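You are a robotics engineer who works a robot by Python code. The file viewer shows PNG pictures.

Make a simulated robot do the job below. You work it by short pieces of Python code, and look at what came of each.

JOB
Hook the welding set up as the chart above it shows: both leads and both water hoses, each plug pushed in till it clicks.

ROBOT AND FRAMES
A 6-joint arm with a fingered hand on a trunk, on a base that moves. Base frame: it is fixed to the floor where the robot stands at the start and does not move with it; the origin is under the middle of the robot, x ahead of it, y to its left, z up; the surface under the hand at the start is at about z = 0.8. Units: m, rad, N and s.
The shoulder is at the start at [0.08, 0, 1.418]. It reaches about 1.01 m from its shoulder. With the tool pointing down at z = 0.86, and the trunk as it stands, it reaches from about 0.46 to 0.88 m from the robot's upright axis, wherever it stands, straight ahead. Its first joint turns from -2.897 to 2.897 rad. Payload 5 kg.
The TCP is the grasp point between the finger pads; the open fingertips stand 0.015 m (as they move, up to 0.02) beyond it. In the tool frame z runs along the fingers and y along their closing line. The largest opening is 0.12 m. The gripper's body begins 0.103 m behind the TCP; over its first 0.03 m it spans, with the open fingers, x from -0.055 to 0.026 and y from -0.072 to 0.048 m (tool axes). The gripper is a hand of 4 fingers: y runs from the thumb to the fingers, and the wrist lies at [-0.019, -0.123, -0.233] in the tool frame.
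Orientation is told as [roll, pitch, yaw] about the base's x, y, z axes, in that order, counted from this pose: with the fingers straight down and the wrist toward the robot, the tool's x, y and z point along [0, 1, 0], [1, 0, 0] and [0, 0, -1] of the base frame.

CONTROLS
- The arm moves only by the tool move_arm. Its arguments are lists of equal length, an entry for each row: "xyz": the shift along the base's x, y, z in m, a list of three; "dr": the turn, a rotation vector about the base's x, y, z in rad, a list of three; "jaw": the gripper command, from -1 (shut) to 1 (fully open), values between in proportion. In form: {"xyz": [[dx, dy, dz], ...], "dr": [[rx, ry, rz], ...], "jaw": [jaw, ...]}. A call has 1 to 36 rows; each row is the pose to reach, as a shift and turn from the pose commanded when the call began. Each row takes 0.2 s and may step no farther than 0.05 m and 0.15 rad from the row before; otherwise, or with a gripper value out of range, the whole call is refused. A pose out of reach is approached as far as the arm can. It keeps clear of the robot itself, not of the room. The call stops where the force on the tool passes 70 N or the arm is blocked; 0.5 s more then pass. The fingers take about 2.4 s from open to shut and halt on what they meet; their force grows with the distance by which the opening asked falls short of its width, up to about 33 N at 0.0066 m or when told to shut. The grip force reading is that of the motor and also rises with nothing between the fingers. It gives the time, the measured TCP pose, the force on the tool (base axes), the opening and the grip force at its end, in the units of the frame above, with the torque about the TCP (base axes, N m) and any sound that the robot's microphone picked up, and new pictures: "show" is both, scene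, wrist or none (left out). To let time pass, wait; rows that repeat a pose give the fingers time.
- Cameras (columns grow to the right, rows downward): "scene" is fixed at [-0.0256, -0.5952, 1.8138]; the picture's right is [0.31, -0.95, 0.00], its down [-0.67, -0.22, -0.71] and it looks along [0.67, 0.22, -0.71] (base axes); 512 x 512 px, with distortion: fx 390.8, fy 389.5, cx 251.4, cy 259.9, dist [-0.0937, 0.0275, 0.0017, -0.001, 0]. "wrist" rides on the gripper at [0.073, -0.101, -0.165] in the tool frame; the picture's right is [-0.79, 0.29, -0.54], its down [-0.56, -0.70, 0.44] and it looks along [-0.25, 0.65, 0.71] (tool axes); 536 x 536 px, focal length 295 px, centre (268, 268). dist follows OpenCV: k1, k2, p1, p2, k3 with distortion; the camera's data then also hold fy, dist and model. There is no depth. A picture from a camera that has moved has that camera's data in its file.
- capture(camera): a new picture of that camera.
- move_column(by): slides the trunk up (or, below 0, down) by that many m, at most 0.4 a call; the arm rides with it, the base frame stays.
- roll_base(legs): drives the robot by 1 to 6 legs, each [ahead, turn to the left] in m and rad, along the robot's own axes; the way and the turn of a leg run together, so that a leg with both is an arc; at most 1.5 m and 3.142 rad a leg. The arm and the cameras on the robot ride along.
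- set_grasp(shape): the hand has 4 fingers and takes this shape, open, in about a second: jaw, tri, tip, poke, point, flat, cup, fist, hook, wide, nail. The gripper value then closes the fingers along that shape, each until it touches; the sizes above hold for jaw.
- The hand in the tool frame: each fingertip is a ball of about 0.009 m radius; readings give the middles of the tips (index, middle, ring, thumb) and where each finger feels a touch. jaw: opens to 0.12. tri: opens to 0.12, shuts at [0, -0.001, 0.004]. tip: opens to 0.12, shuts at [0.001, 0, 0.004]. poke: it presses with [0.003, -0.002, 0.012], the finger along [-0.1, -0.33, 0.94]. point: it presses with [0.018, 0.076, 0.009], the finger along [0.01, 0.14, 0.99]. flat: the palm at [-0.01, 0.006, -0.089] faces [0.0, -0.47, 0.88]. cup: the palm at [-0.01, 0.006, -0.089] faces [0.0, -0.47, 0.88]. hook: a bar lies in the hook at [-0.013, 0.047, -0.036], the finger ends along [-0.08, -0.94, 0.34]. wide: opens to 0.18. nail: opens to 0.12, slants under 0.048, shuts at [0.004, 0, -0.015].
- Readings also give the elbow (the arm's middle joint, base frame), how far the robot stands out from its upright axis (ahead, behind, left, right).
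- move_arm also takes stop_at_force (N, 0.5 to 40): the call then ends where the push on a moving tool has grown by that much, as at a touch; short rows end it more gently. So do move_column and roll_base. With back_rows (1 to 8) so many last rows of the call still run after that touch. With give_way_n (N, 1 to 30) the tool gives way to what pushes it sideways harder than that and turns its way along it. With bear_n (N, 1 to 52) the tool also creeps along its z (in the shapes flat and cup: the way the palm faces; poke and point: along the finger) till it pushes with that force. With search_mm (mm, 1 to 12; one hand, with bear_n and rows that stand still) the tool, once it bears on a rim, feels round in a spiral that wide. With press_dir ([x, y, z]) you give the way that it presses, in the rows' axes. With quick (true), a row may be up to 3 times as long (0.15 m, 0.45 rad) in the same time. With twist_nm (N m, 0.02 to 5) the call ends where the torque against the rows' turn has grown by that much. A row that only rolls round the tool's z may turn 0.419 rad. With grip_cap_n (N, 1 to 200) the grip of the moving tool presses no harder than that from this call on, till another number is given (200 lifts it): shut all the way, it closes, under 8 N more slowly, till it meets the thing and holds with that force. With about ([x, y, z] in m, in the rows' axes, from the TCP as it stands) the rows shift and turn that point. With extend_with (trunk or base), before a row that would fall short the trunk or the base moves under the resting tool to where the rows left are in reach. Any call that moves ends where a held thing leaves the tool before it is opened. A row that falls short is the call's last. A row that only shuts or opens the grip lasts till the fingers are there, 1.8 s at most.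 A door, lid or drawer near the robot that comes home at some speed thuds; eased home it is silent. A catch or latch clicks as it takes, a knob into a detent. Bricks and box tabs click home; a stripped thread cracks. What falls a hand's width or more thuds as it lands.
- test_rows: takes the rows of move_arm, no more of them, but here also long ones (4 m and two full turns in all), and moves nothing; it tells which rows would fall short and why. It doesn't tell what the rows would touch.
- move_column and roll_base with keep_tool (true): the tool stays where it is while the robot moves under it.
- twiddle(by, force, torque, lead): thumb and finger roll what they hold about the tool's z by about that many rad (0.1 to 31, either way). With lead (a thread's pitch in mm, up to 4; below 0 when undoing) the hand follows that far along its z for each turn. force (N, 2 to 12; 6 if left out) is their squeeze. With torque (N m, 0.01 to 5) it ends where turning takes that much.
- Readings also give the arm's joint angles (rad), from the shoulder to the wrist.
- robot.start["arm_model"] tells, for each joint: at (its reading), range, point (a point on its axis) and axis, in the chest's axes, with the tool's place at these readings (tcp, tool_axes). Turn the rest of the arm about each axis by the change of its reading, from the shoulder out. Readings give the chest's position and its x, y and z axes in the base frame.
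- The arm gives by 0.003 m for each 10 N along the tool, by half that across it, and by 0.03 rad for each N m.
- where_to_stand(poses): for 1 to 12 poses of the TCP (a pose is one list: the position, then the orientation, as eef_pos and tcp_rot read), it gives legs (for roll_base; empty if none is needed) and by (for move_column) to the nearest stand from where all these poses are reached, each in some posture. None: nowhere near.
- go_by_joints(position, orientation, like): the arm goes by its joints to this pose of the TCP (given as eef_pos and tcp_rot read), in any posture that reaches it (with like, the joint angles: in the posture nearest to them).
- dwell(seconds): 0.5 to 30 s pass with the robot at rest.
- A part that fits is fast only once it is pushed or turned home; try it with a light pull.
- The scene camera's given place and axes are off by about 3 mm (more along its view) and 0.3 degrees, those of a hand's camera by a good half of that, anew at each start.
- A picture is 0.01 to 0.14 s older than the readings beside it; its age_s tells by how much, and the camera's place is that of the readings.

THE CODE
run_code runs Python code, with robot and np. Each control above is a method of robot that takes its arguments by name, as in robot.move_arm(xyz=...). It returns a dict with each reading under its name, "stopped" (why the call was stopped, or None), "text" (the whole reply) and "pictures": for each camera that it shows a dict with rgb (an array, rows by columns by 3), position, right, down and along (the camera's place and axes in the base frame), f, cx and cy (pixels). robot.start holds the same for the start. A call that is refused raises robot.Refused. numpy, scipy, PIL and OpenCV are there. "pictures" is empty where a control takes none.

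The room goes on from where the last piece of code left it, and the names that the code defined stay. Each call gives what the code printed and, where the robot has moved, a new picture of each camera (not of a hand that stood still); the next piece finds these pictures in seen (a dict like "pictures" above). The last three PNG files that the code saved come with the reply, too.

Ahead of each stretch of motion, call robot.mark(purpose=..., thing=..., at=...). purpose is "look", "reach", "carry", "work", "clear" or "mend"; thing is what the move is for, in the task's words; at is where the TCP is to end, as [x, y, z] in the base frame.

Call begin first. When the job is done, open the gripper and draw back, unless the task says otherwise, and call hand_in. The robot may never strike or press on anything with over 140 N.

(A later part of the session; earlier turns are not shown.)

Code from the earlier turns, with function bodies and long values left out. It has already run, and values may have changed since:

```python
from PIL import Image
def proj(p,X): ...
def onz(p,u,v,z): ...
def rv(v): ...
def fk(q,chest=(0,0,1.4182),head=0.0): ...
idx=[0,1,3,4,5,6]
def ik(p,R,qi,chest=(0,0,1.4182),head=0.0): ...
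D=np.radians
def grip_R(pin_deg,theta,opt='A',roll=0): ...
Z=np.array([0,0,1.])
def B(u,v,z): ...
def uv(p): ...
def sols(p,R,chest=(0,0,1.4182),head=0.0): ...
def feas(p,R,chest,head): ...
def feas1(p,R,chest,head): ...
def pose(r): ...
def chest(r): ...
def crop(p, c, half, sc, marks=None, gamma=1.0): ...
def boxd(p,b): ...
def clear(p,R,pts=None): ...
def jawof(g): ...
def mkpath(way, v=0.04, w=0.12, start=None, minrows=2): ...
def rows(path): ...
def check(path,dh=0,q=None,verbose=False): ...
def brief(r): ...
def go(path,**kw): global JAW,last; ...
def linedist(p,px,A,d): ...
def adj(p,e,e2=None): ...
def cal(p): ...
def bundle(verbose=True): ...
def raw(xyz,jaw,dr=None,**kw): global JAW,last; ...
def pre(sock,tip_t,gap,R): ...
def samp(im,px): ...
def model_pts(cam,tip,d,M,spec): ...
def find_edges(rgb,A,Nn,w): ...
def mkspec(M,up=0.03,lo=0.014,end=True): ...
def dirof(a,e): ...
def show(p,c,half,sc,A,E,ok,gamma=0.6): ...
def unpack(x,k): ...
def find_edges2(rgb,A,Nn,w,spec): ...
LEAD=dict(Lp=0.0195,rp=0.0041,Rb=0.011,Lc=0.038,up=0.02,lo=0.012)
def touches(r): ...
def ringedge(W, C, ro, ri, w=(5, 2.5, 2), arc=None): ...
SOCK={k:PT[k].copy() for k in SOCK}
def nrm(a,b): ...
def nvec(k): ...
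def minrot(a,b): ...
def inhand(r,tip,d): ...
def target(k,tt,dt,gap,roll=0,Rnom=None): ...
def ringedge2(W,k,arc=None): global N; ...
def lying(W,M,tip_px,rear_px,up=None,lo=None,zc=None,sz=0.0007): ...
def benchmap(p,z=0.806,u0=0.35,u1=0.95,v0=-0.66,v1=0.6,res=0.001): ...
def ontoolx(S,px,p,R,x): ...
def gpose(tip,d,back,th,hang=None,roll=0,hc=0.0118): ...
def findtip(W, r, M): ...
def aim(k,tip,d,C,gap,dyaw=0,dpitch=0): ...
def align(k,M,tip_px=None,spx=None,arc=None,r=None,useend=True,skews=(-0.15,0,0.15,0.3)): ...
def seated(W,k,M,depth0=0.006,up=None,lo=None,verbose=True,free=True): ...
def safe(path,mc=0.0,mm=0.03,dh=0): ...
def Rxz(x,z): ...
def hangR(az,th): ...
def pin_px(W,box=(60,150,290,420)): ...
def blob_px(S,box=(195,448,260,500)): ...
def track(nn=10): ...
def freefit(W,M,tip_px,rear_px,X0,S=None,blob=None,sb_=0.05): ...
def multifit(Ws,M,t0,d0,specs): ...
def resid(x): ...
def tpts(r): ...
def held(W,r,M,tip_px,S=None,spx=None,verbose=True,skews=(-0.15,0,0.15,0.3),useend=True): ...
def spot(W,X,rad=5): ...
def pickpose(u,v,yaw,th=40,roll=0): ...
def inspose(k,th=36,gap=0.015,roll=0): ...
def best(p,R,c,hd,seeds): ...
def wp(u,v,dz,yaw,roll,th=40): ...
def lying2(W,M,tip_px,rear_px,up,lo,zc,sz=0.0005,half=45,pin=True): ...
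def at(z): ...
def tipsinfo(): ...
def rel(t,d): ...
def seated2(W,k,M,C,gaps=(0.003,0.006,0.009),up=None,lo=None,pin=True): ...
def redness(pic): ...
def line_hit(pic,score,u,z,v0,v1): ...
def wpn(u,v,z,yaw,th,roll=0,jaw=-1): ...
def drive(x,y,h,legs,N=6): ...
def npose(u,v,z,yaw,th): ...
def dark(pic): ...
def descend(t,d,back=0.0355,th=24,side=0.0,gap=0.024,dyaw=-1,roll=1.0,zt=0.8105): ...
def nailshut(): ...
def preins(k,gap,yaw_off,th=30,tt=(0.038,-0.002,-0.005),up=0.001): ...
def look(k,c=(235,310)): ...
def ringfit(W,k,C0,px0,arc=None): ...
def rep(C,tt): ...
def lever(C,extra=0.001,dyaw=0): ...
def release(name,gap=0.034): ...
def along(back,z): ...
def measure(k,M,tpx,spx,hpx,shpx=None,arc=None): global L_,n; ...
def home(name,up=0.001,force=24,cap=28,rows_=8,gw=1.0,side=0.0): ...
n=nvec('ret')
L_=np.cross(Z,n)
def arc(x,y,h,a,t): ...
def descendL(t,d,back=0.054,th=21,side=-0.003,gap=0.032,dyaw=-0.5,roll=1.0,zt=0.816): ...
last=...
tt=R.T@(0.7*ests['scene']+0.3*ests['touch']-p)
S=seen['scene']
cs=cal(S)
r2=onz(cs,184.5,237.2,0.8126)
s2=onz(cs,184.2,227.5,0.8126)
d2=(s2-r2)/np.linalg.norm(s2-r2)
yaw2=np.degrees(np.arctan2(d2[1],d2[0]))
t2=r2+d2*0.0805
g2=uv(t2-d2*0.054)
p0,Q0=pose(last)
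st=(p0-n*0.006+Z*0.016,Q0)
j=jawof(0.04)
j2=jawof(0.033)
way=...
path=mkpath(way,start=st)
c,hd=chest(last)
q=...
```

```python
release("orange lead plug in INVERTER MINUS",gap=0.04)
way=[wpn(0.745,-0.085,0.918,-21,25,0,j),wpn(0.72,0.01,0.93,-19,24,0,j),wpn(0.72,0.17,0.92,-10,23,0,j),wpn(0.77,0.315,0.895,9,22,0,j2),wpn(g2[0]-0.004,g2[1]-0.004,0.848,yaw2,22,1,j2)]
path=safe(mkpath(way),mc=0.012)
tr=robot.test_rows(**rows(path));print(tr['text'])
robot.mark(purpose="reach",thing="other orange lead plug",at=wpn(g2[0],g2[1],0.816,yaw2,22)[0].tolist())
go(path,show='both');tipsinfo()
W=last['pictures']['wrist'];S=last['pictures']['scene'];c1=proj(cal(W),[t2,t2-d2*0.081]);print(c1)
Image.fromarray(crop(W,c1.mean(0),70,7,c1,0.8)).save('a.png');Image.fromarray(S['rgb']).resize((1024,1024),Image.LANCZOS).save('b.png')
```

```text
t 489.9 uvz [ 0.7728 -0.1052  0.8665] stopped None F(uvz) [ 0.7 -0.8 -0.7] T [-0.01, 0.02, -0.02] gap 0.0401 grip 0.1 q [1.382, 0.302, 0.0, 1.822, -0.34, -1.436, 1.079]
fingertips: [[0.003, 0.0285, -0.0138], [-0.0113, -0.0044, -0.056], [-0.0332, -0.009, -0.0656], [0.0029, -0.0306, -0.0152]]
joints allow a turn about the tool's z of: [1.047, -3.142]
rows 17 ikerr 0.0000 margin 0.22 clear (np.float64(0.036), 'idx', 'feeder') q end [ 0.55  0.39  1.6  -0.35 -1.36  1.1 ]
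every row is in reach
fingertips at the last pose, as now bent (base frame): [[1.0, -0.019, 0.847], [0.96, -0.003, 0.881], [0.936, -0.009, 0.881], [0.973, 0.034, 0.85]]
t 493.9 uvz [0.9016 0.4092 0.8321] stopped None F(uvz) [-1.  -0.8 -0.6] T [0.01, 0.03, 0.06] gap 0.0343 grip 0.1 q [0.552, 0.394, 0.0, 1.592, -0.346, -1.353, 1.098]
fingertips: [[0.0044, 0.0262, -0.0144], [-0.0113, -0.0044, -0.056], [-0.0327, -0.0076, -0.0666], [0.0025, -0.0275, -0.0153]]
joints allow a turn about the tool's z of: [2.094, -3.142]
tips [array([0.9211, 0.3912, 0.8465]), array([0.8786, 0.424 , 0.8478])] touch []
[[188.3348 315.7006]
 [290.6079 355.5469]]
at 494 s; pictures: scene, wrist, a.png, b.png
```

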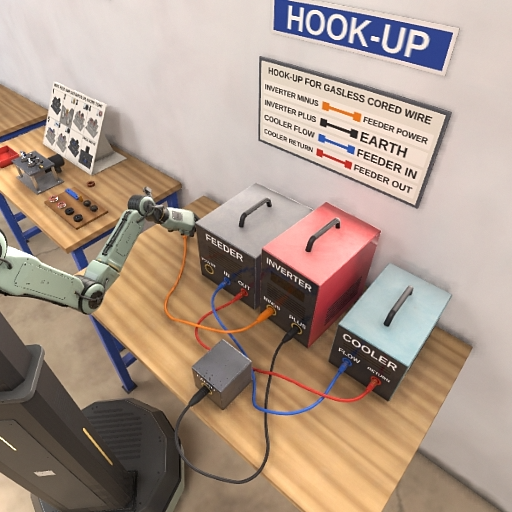

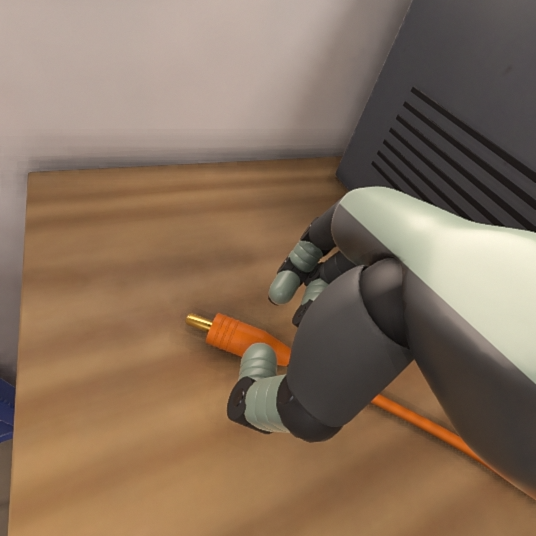

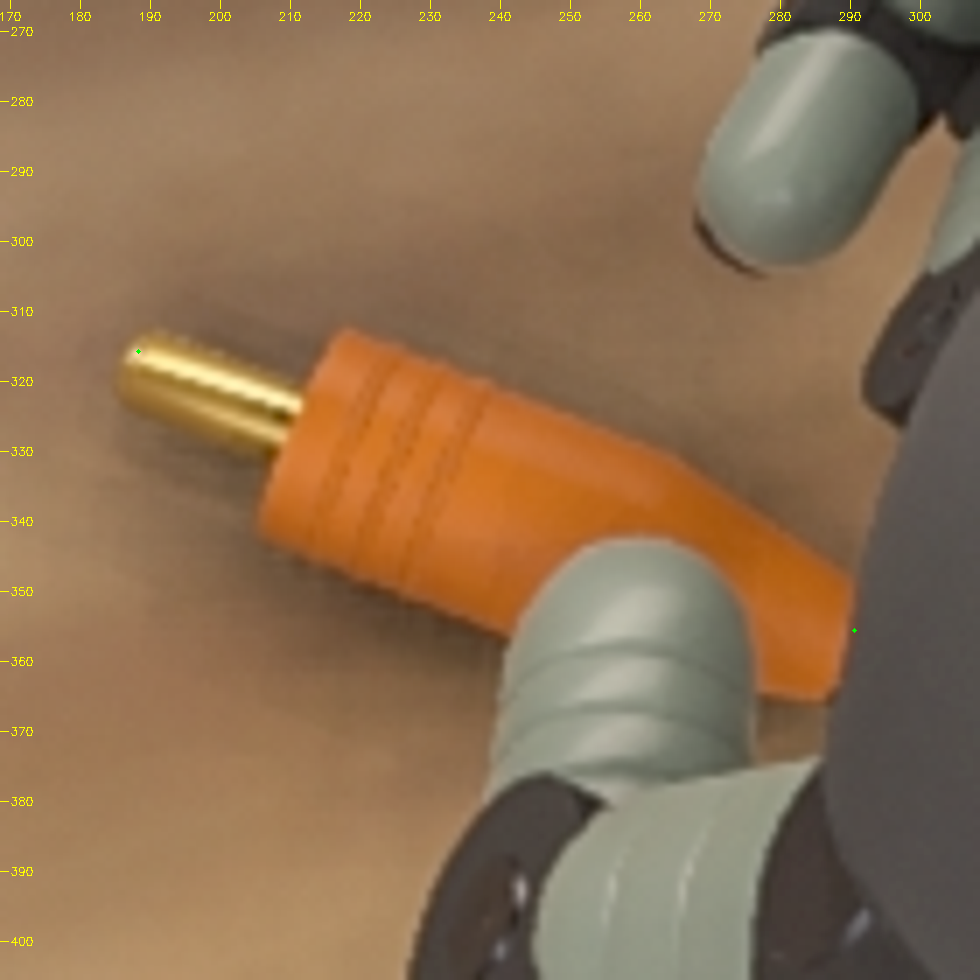

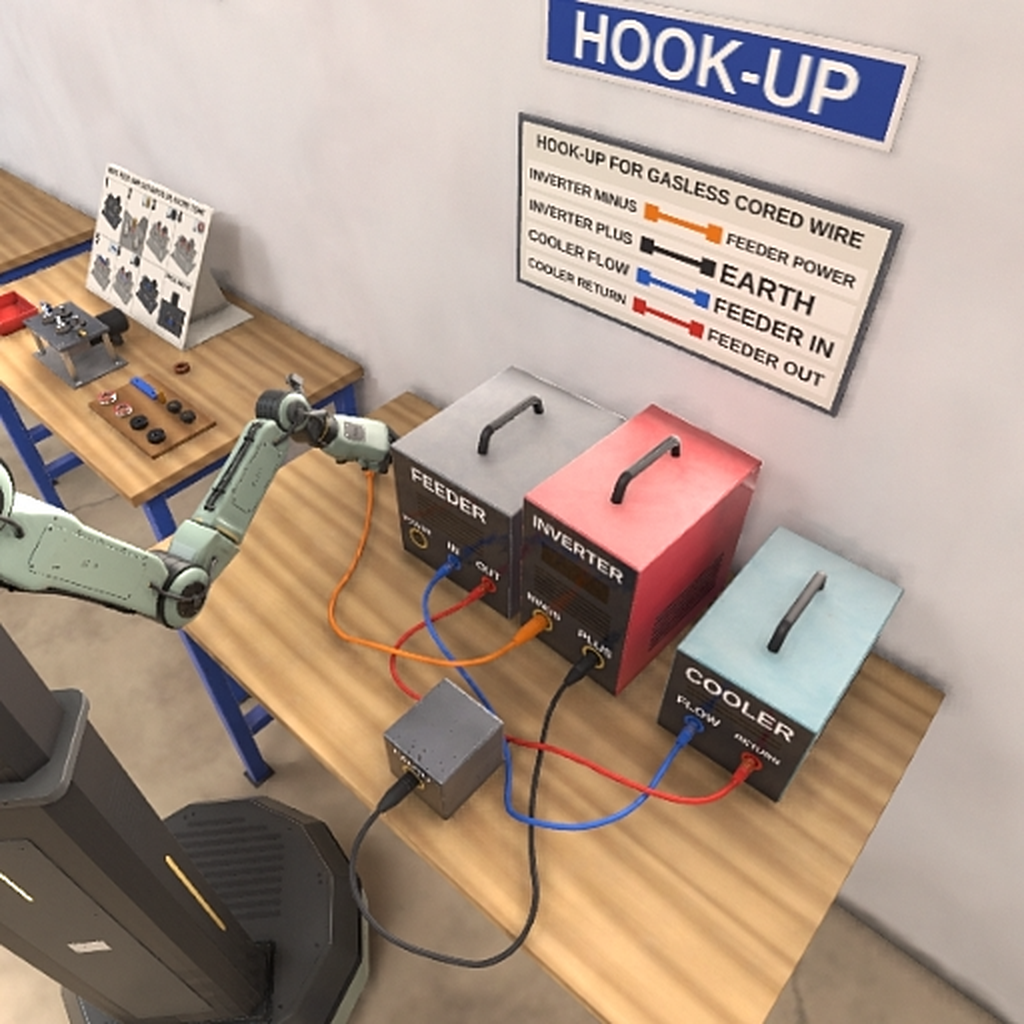

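```python
t2,d2,im=lying2(W,LEAD,(186.3,318.3),(289,357.5),0.034,0.018,0.8121,half=55);rel(t2,d2);Image.fromarray(im).save('b.png')
yw=np.degrees(np.arctan2(d2[1],d2[0]));assert abs(yw-yaw2)<4
t2=onz(cal(W),186.3,318.3,0.8126);d2=dirof(D(0.5*(yw+yaw2)),0)
t2n,d2n=descendL(t2,d2,back=0.054,th=22,side=0.0,gap=0.033,dyaw=0,roll=1.0,zt=0.8163)
```

```text
tip uvz [0.9365 0.4544 0.8127] yaw 26.8 pitch 0.6 | rough yaw 26.6
back 0.0584 side -0.0281 up 0.0344
back 0.0599 side 0.0256 up 0.0357
back 0.0591 side -0.0012 up 0.0351
t 496.1 uvz [0.9032 0.4165 0.8005] stopped None F(uvz) [1.2 0.8 0. ] T [-0.01, -0.02, 0.04] gap 0.0343 grip 0.0 q [0.539, 0.379, 0.0, 1.52, -0.363, -1.269, 1.133]
fingertips: [[0.0044, 0.0262, -0.0144], [-0.0113, -0.0044, -0.056], [-0.0327, -0.0076, -0.0666], [0.0025, -0.0275, -0.0153]]
joints allow a turn about the tool's z of: [1.92, -2.793]
tips [array([0.9227, 0.3987, 0.8152]), array([0.88  , 0.4312, 0.816 ])] touch []
tip uvz [0.9364 0.4533 0.813 ] yaw 27.2 pitch 0.4 | rough yaw 26.5
back 0.0511 side -0.0236 up 0.0025
back 0.0526 side 0.0301 up 0.0033
back 0.0518 side 0.0032 up 0.0029
at 496 s; pictures: scene, wrist, b.png, a.png
```

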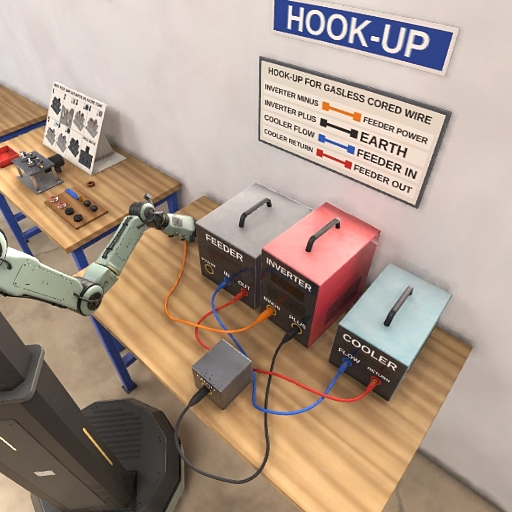

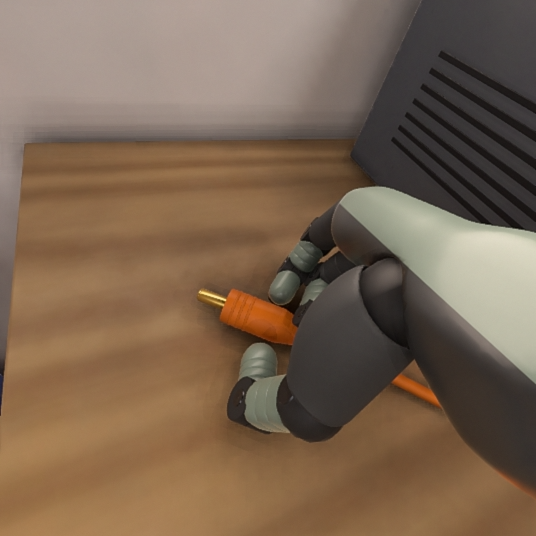

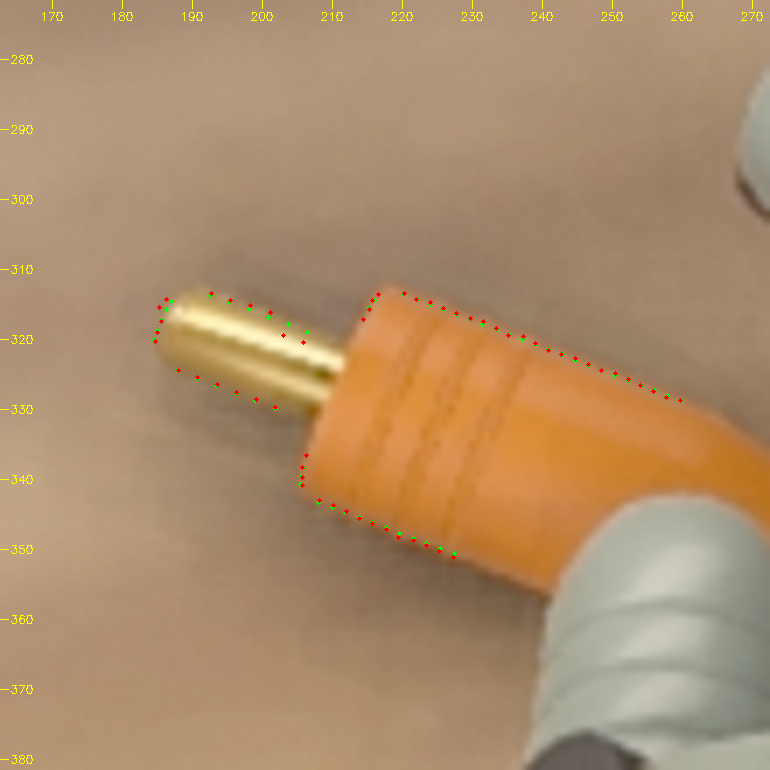

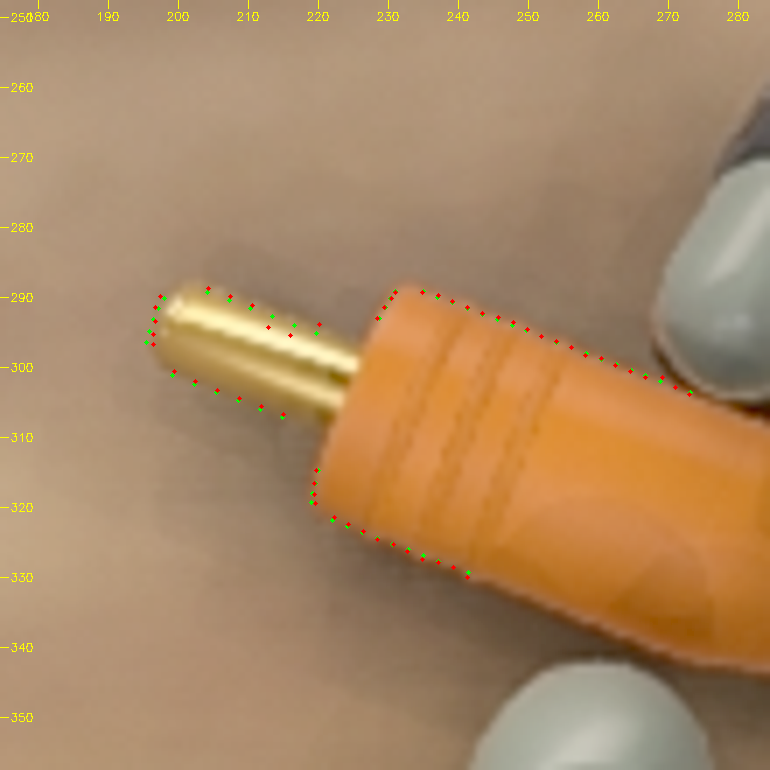

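```python
Lf=np.cross(Z,d2);m=-d2*0.0022-Lf*0.0026+Z*0.0006
raw([m,m,m],[jawof(0.029),jawof(0.026),-1],grip_cap_n=9,show='wrist');tipsinfo()
ims=[crop(last['pictures']['wrist'],(240,325),60,7,None,0.8)]
tp=tpts(last);assert len(tp)==2
p,R=pose(last);zt_=(p+R@np.mean(tp,0))[2];print(zt_)
if 0.809<zt_<0.8145:
    robot.mark(purpose="carry",thing="orange lead plug to FEEDER POWER",at=(SOCK['power']-nvec('power')*0.035-Z*0.012).tolist())
    s_=-d2*0.005
    raw([Z*0.0,Z*0.005,Z*0.012+s_*0.4,Z*0.02+s_],-1,grip_cap_n=15,show='wrist');tipsinfo()
    ims.append(crop(last['pictures']['wrist'],(240,325),60,7,None,0.8))
Image.fromarray(np.hstack(ims)).save('a.png')
```

```text
t 498.3 uvz [0.904  0.413  0.8024] stopped None F(uvz) [ 0.7 -0.4  0.5] T [0.0, 0.0, -0.01] gap 0.0173 grip 5.0 q [0.546, 0.379, 0.0, 1.525, -0.36, -1.271, 1.126]
mean force: [-0.09, -0.31, 0.47]
fingertips: [[0.0053, 0.018, -0.0153], [-0.0115, -0.0041, -0.0618], [-0.0328, -0.0084, -0.0714], [0.0029, -0.0198, -0.0165]]
touch: [[0.0011, 0.0101, -0.0088], -, -, [0.0008, -0.0118, -0.0109]]
joints allow a turn about the tool's z of: [1.92, -2.793]
tips [array([0.9175, 0.4008, 0.8183]), array([0.8866, 0.4227, 0.819 ])] touch [array([0.9104, 0.4047, 0.8108]), array([0.8928, 0.4178, 0.813 ])]
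0.8118988077141345
t 499.6 uvz [0.8995 0.4092 0.8234] stopped None F(uvz) [-0.5 -0.2 -1.1] T [0.01, 0.01, -0.02] gap 0.0155 grip 15.0 q [0.552, 0.38, 0.0, 1.585, -0.349, -1.326, 1.098]
fingertips: [[0.0053, 0.0161, -0.0139], [-0.0105, -0.0034, -0.0687], [-0.0328, -0.0051, -0.0778], [0.0033, -0.0188, -0.0172]]
touch: [[0.0004, 0.0101, -0.0081], -, -, [0.0012, -0.0119, -0.0106]]
joints allow a turn about the tool's z of: [2.094, -3.142]
tips [array([0.9119, 0.3987, 0.8381]), array([0.883 , 0.4184, 0.8408])] touch [array([0.9057, 0.4007, 0.8309]), array([0.8886, 0.4145, 0.8338])]
at 500 s; pictures: scene, wrist, a.png
```

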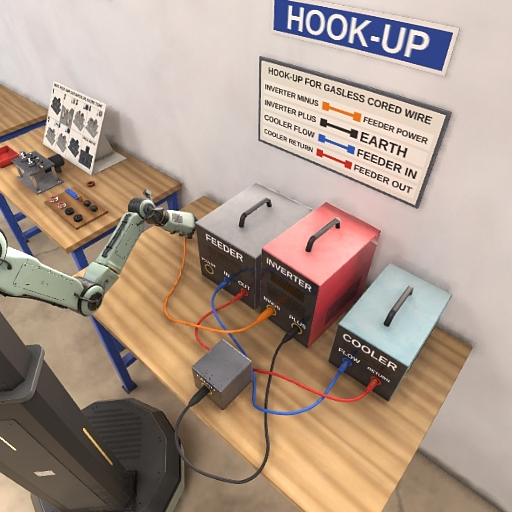

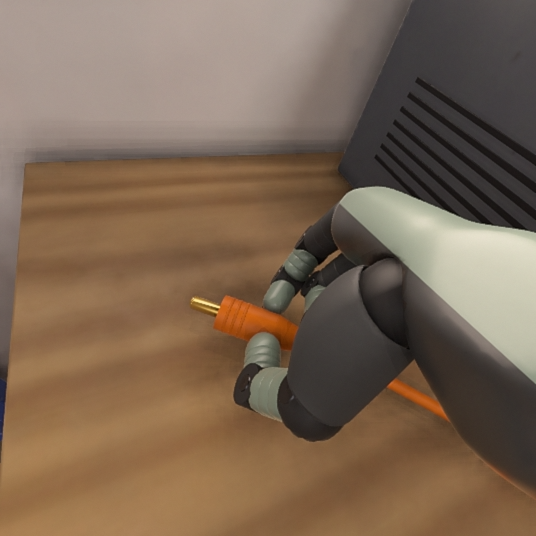

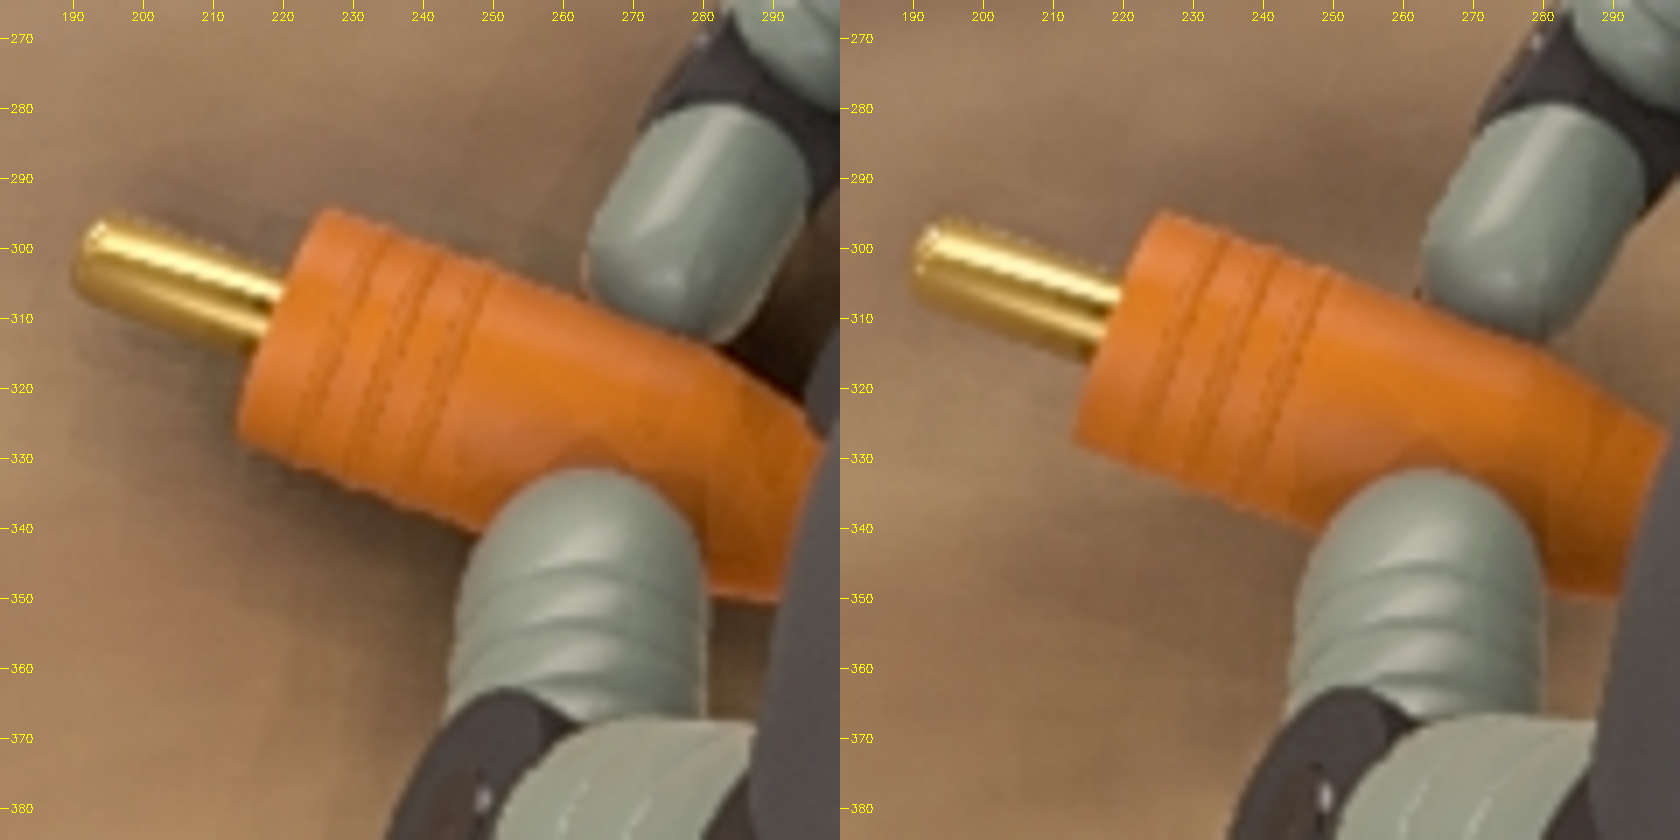

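```python
k='power';tt=np.array([0.0512,-0.003,0.0078])
tgt=preins(k,0.016,0,24,tt,0.0005)
way=[wpn(0.83,0.35,0.862,16,22),wpn(0.755,0.28,0.867,-4,23),wpn(0.727,0.215,0.867,-17,24),tgt]
path=safe(mkpath(way,v=0.02,w=0.07),mc=0.012)
go(path,show='both');tipsinfo();look(k,(200,295))
Image.fromarray(crop(last['pictures']['scene'],(200,300),90,5)).save('b.png')
```

```text
rows 17 ikerr 0.0000 margin 0.25 clear (np.float64(0.031), 'idx', 'feeder') q end [ 0.76  0.08  2.07 -0.69 -1.74  1.52]
t 503.4 uvz [0.7397 0.1614 0.8459] stopped None F(uvz) [-0.1 -0.2 -0.9] T [0.0, -0.01, 0.01] gap 0.0146 grip 15.2 q [0.771, 0.08, 0.0, 2.063, -0.677, -1.73, 1.525]
fingertips: [[0.0053, 0.0161, -0.0139], [-0.0105, -0.0034, -0.0687], [-0.0328, -0.0051, -0.0778], [0.0031, -0.0189, -0.0162]]
touch: [[-0.0002, 0.0102, -0.0081], -, -, [0.0011, -0.0118, -0.0093]]
joints allow a turn about the tool's z of: [0.349, -3.142]
tips [array([0.7392, 0.1452, 0.8607]), array([0.7356, 0.1802, 0.8621])] touch [array([0.7364, 0.1511, 0.8532]), array([0.7367, 0.1731, 0.8549])]
at 503 s; pictures: scene, wrist, a.png, b.png
```

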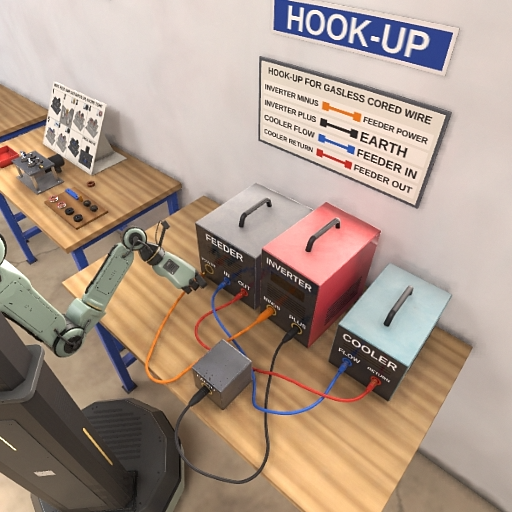

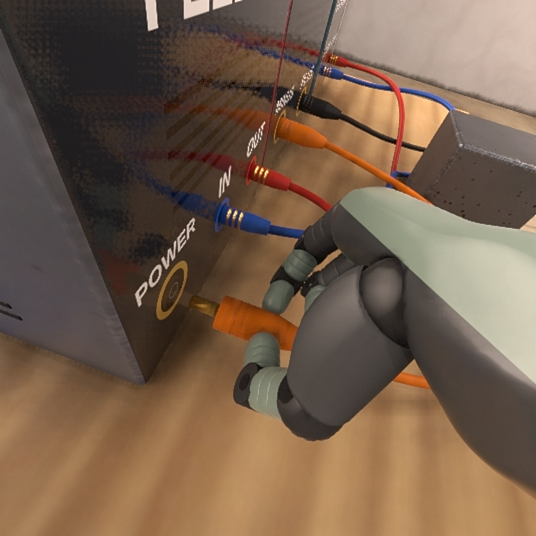

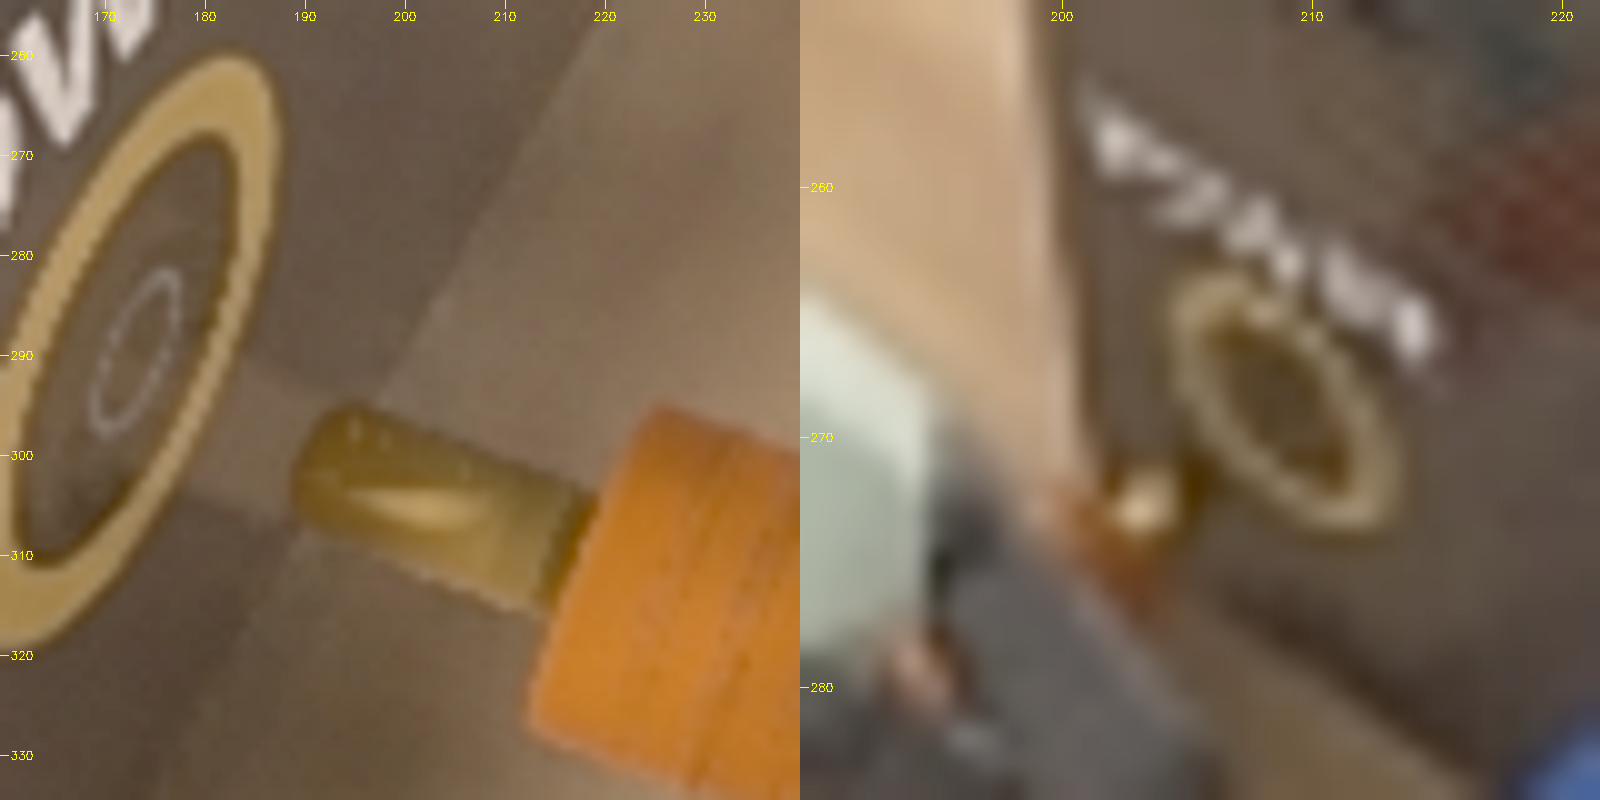

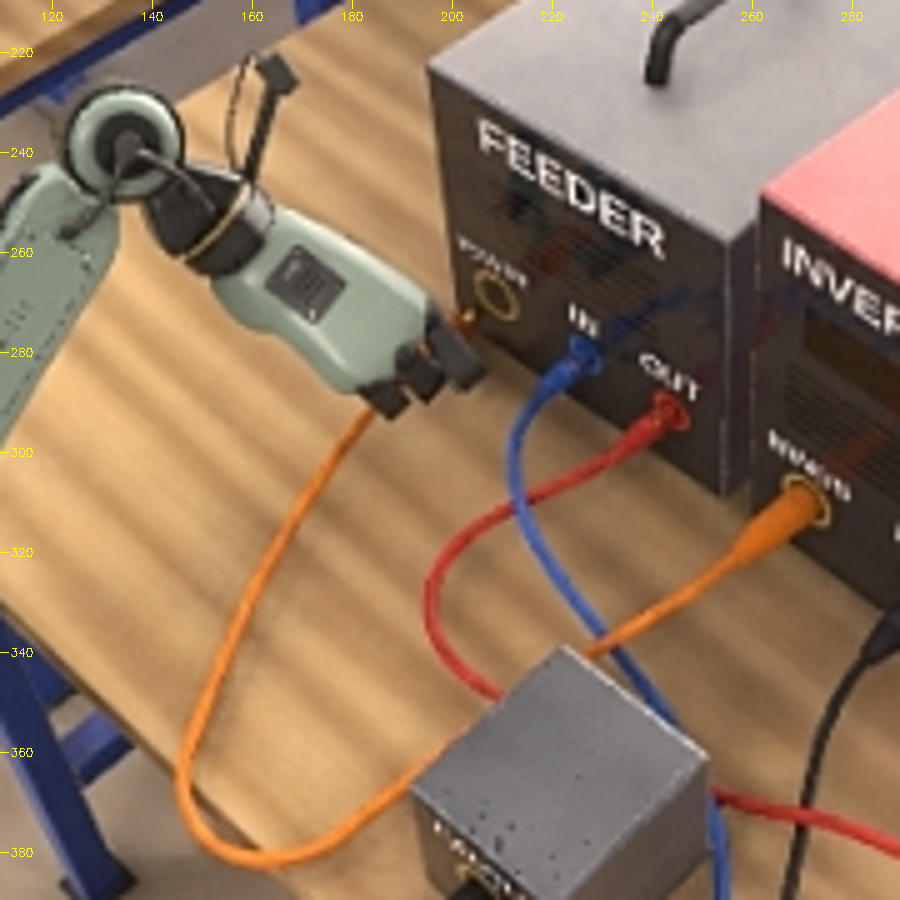

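```python
ests,d,C=measure(k,LEAD,(190.2,300.3),(205.0,271.6),(173.0,289.8),(208.7,268.6))
W=last['pictures']['wrist'];S=last['pictures']['scene'];cam=cal(W);p,R=pose(last)
for nm,t_ in ests.items(): print(nm,(R.T@(t_-p)).round(4))
px,sc_,Cs,_=ringfit(W,k,SOCK[k],(173.0,289.8));print('size dist',np.linalg.norm(Cs-cam['position'])/sc_, 'tri dist',np.linalg.norm(C-cam['position']),{a:np.linalg.norm(b-cam['position']).round(4) for a,b in ests.items()})
Image.fromarray(np.hstack([crop(S,(206,270),10,40,proj(cal(S),list(ests.values())+[C]),0.6),crop(S,(206,270),10,40,None,0.6)])).save('b.png')
```

```text
ring [172.7363 289.5613] 0.9974068497246477 [0.8034 0.1654 0.8608]
ring tri [0.8039 0.1646 0.8595] [0.0, 0.0]
tip uvz [0.7912 0.1649 0.8558] yaw -21.4 pitch 4.0 | in hand: theta 20.0 skew -1.6 grip at 0.0547 axis outward of tip centres 0.0094 y off 0.0002 cost 3.7
size along -0.0126 left 0.0008 up -0.0038 [206.  271.3]
touch along -0.0131 left 0.0016 up -0.0024 [205.7 271. ]
scene along -0.0130 left 0.0015 up -0.0025 [205.7 271. ]
yaw err 1.6 pitch 4.0 ring in scene [208.7 268.6]
size [ 0.0512 -0.0029  0.0122]
touch [ 0.0513 -0.0037  0.0107]
scene [ 0.0513 -0.0036  0.0108]
size dist 0.20194254379113755 tri dist 0.20304021423912455 {'size': np.float64(0.2021), 'touch': np.float64(0.2004), 'scene': np.float64(0.2006)}
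at 503 s; pictures: a.png, b.png
```

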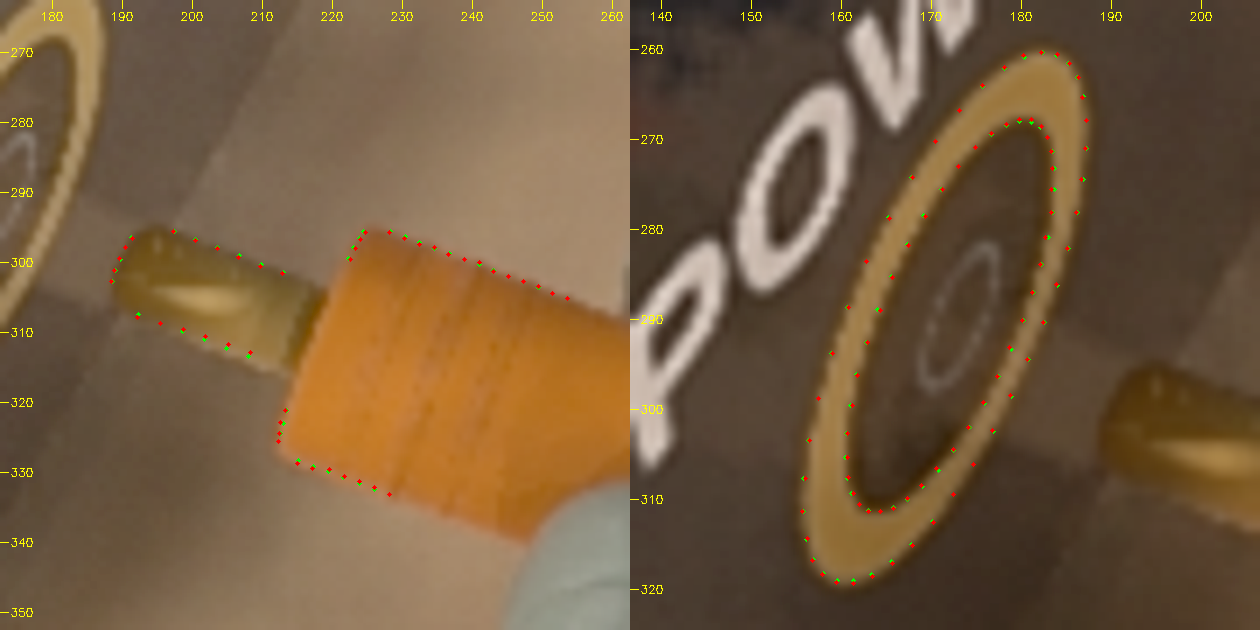

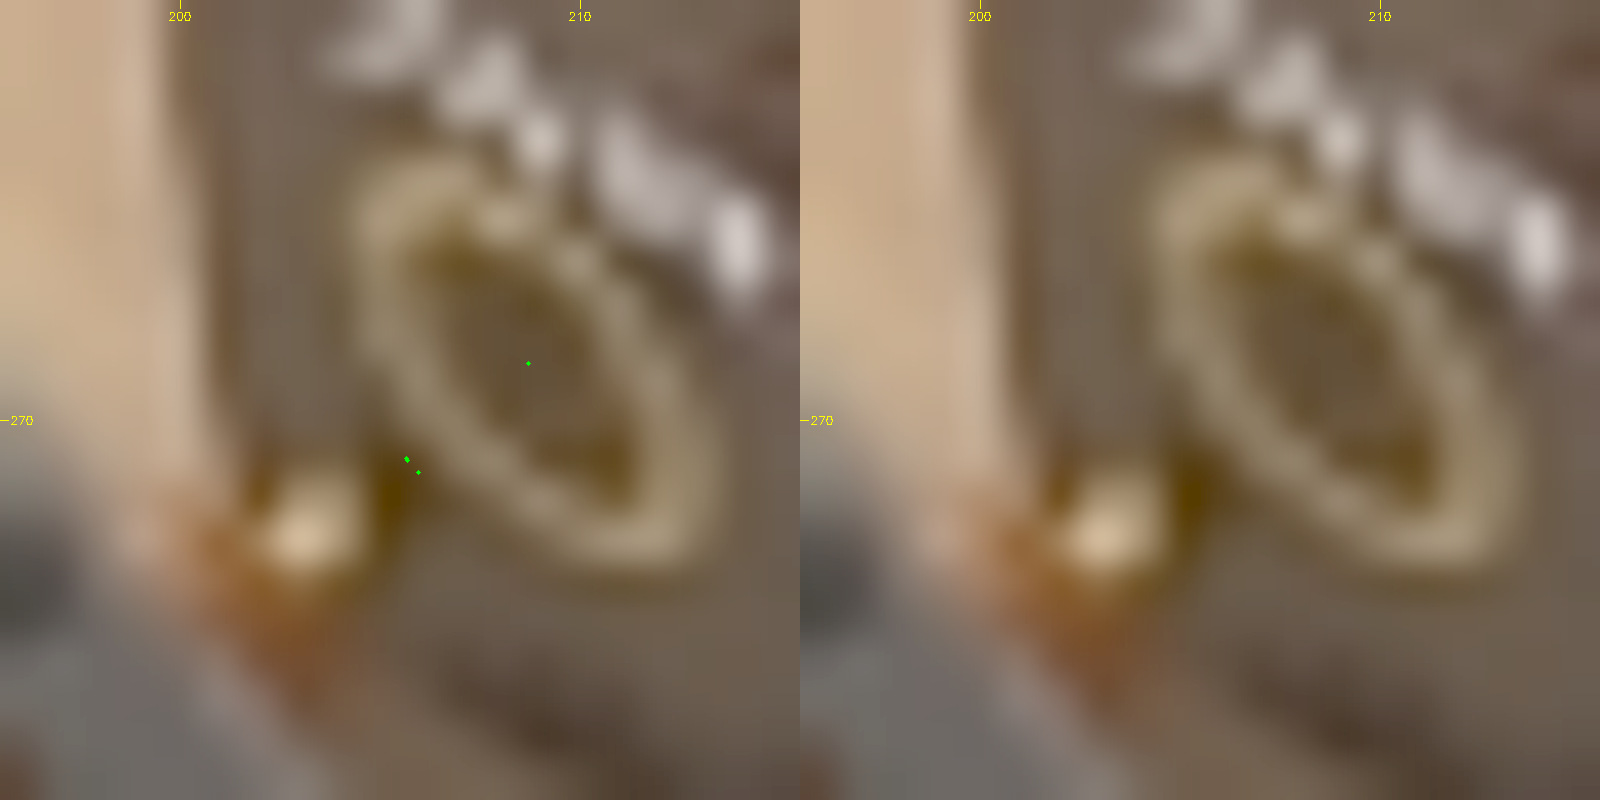

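```python
tt=np.array([0.0513,-0.0036,0.0108]);p,R=pose(last)
robot.mark(purpose="work",thing="push orange lead plug into FEEDER POWER",at=(p+n*0.033+Z*0.004).tolist())
w_=Z*D(-1.5)+L_*D(2.0);Rn=rv(w_)@R
m=n*0.0098-L_*0.0015+Z*0.0026+(R@tt-Rn@tt);print(uv(m))
fr=[0.45,0.85,1,1]
raw([m*a for a in fr],-1,dr=[w_*a for a in fr],show='both');rep(C,tt);look(k,(200,295))
```

```text
[0.0094 0.     0.0044]
t 504.4 uvz [0.7493 0.1613 0.8506] stopped None F(uvz) [ 1.  -0.4 -0.8] T [0.02, -0.03, 0.05] gap 0.0146 grip 16.0 q [0.764, 0.134, 0.0, 2.021, -0.698, -1.782, 1.51]
fingertips: [[0.0053, 0.0161, -0.0139], [-0.0105, -0.0034, -0.0687], [-0.0328, -0.0051, -0.0778], [0.0031, -0.0189, -0.0162]]
touch: [[-0.0005, 0.0098, -0.0085], -, -, [0.0013, -0.012, -0.0092]]
joints allow a turn about the tool's z of: [0.349, -3.142]
predicted: along -0.0030 left 0.0002 up 0.0003 px [[191.6, 300.4], [187.4, 298.8]] [[208.0, 269.0], [208.7, 268.6]]
at 504 s; pictures: scene, wrist, a.png
```

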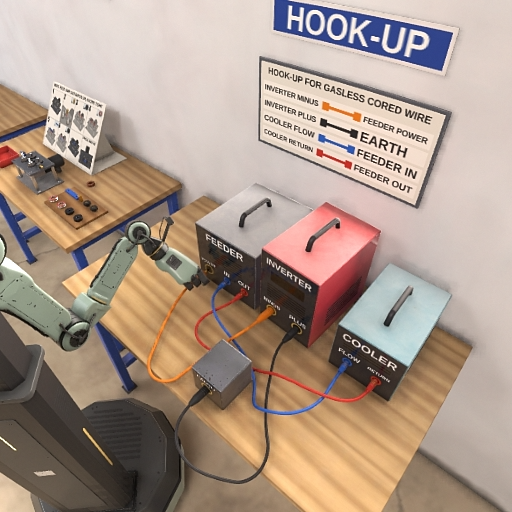

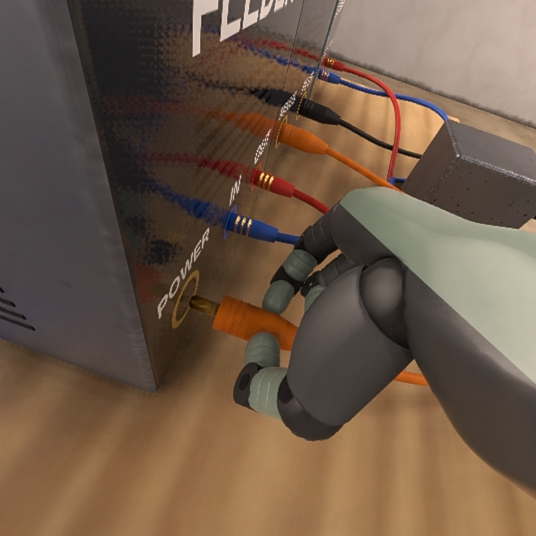

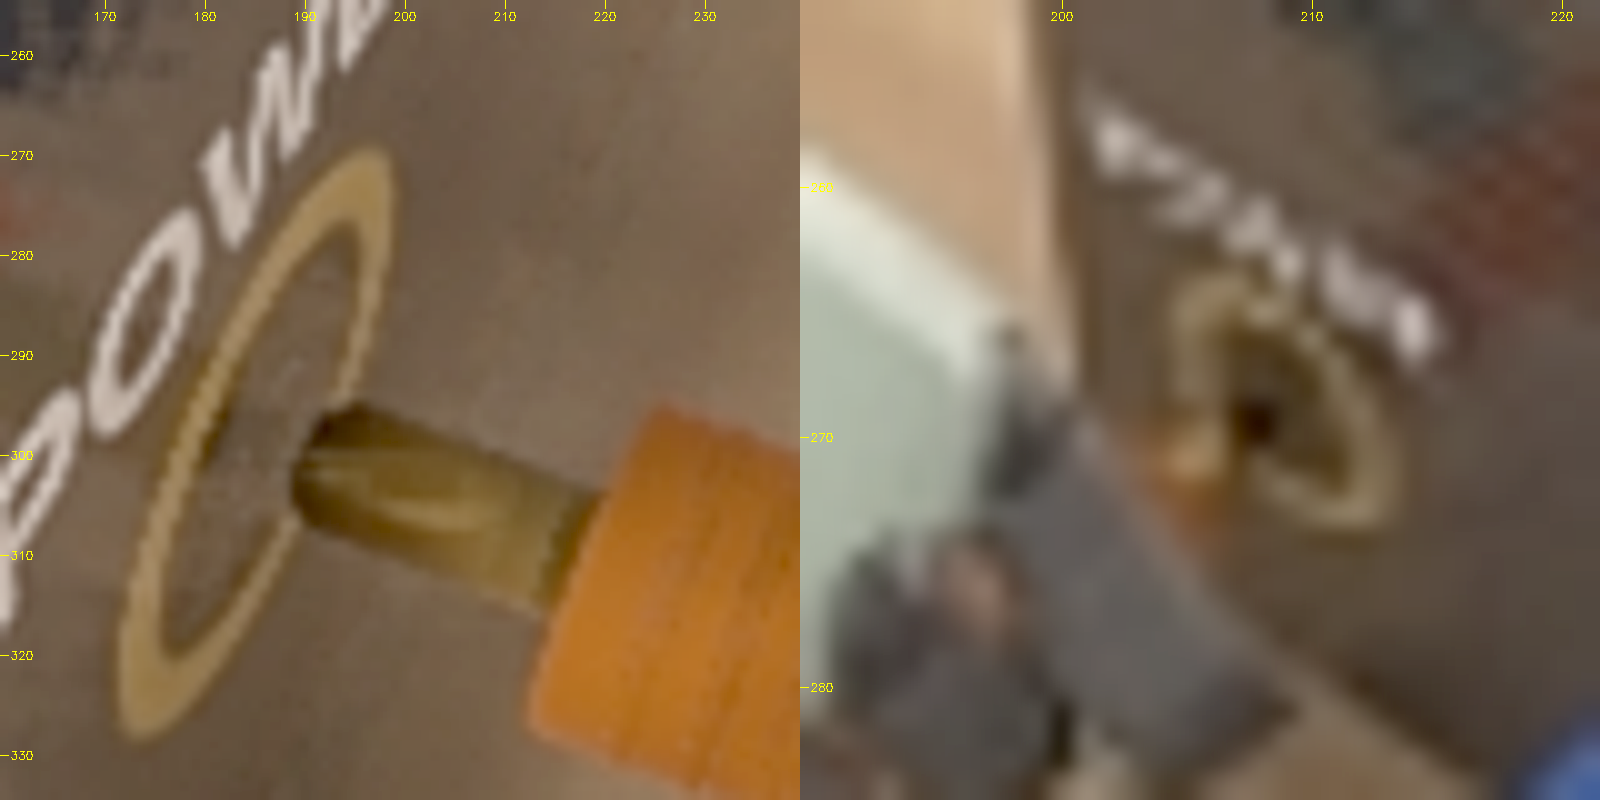

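```python
p0,Q0=pose(last)
raw([n*0.0015*(i+1) for i in range(11)],-1,stop_at_force=2.8,show='both');print('moved',uv(pose(last)[0]-p0));tipsinfo();rep(C,tt);look(k,(215,300))
```

```text
t 506.0 uvz [0.755  0.1619 0.8505] stopped stopped in row 5: the force on the tool changed by as much as was asked; the commanded pose now lies on the row's line, as far along as the tool got F(uvz) [ 0.2  0.5 -0.8] T [-0.01, -0.01, 0.05] gap 0.0145 grip 15.3 q [0.764, 0.148, 0.0, 2.004, -0.696, -1.778, 1.513]
fingertips: [[0.0053, 0.0161, -0.0139], [-0.0105, -0.0034, -0.0687], [-0.0328, -0.0051, -0.0778], [0.0031, -0.0189, -0.0162]]
touch: [[0.0, 0.0104, -0.0077], -, -, [0.0014, -0.0123, -0.0089]]
joints allow a turn about the tool's z of: [0.349, -3.142]
stopped in row 5: the force on the tool changed by as much as was asked; the commanded pose now lies on the row's line, as far along as the tool got
moved [ 0.0058  0.0006 -0.0001]
tips [array([0.7547, 0.1458, 0.8654]), array([0.7519, 0.1808, 0.8667])] touch [array([0.7521, 0.1515, 0.8576]), array([0.753 , 0.1742, 0.8593])]
predicted: along 0.0027 left 0.0007 up 0.0002 px [[189.1, 299.2], [193.4, 300.0]] [[209.1, 268.0], [208.7, 268.6]]
at 506 s; pictures: scene, wrist, a.png
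```

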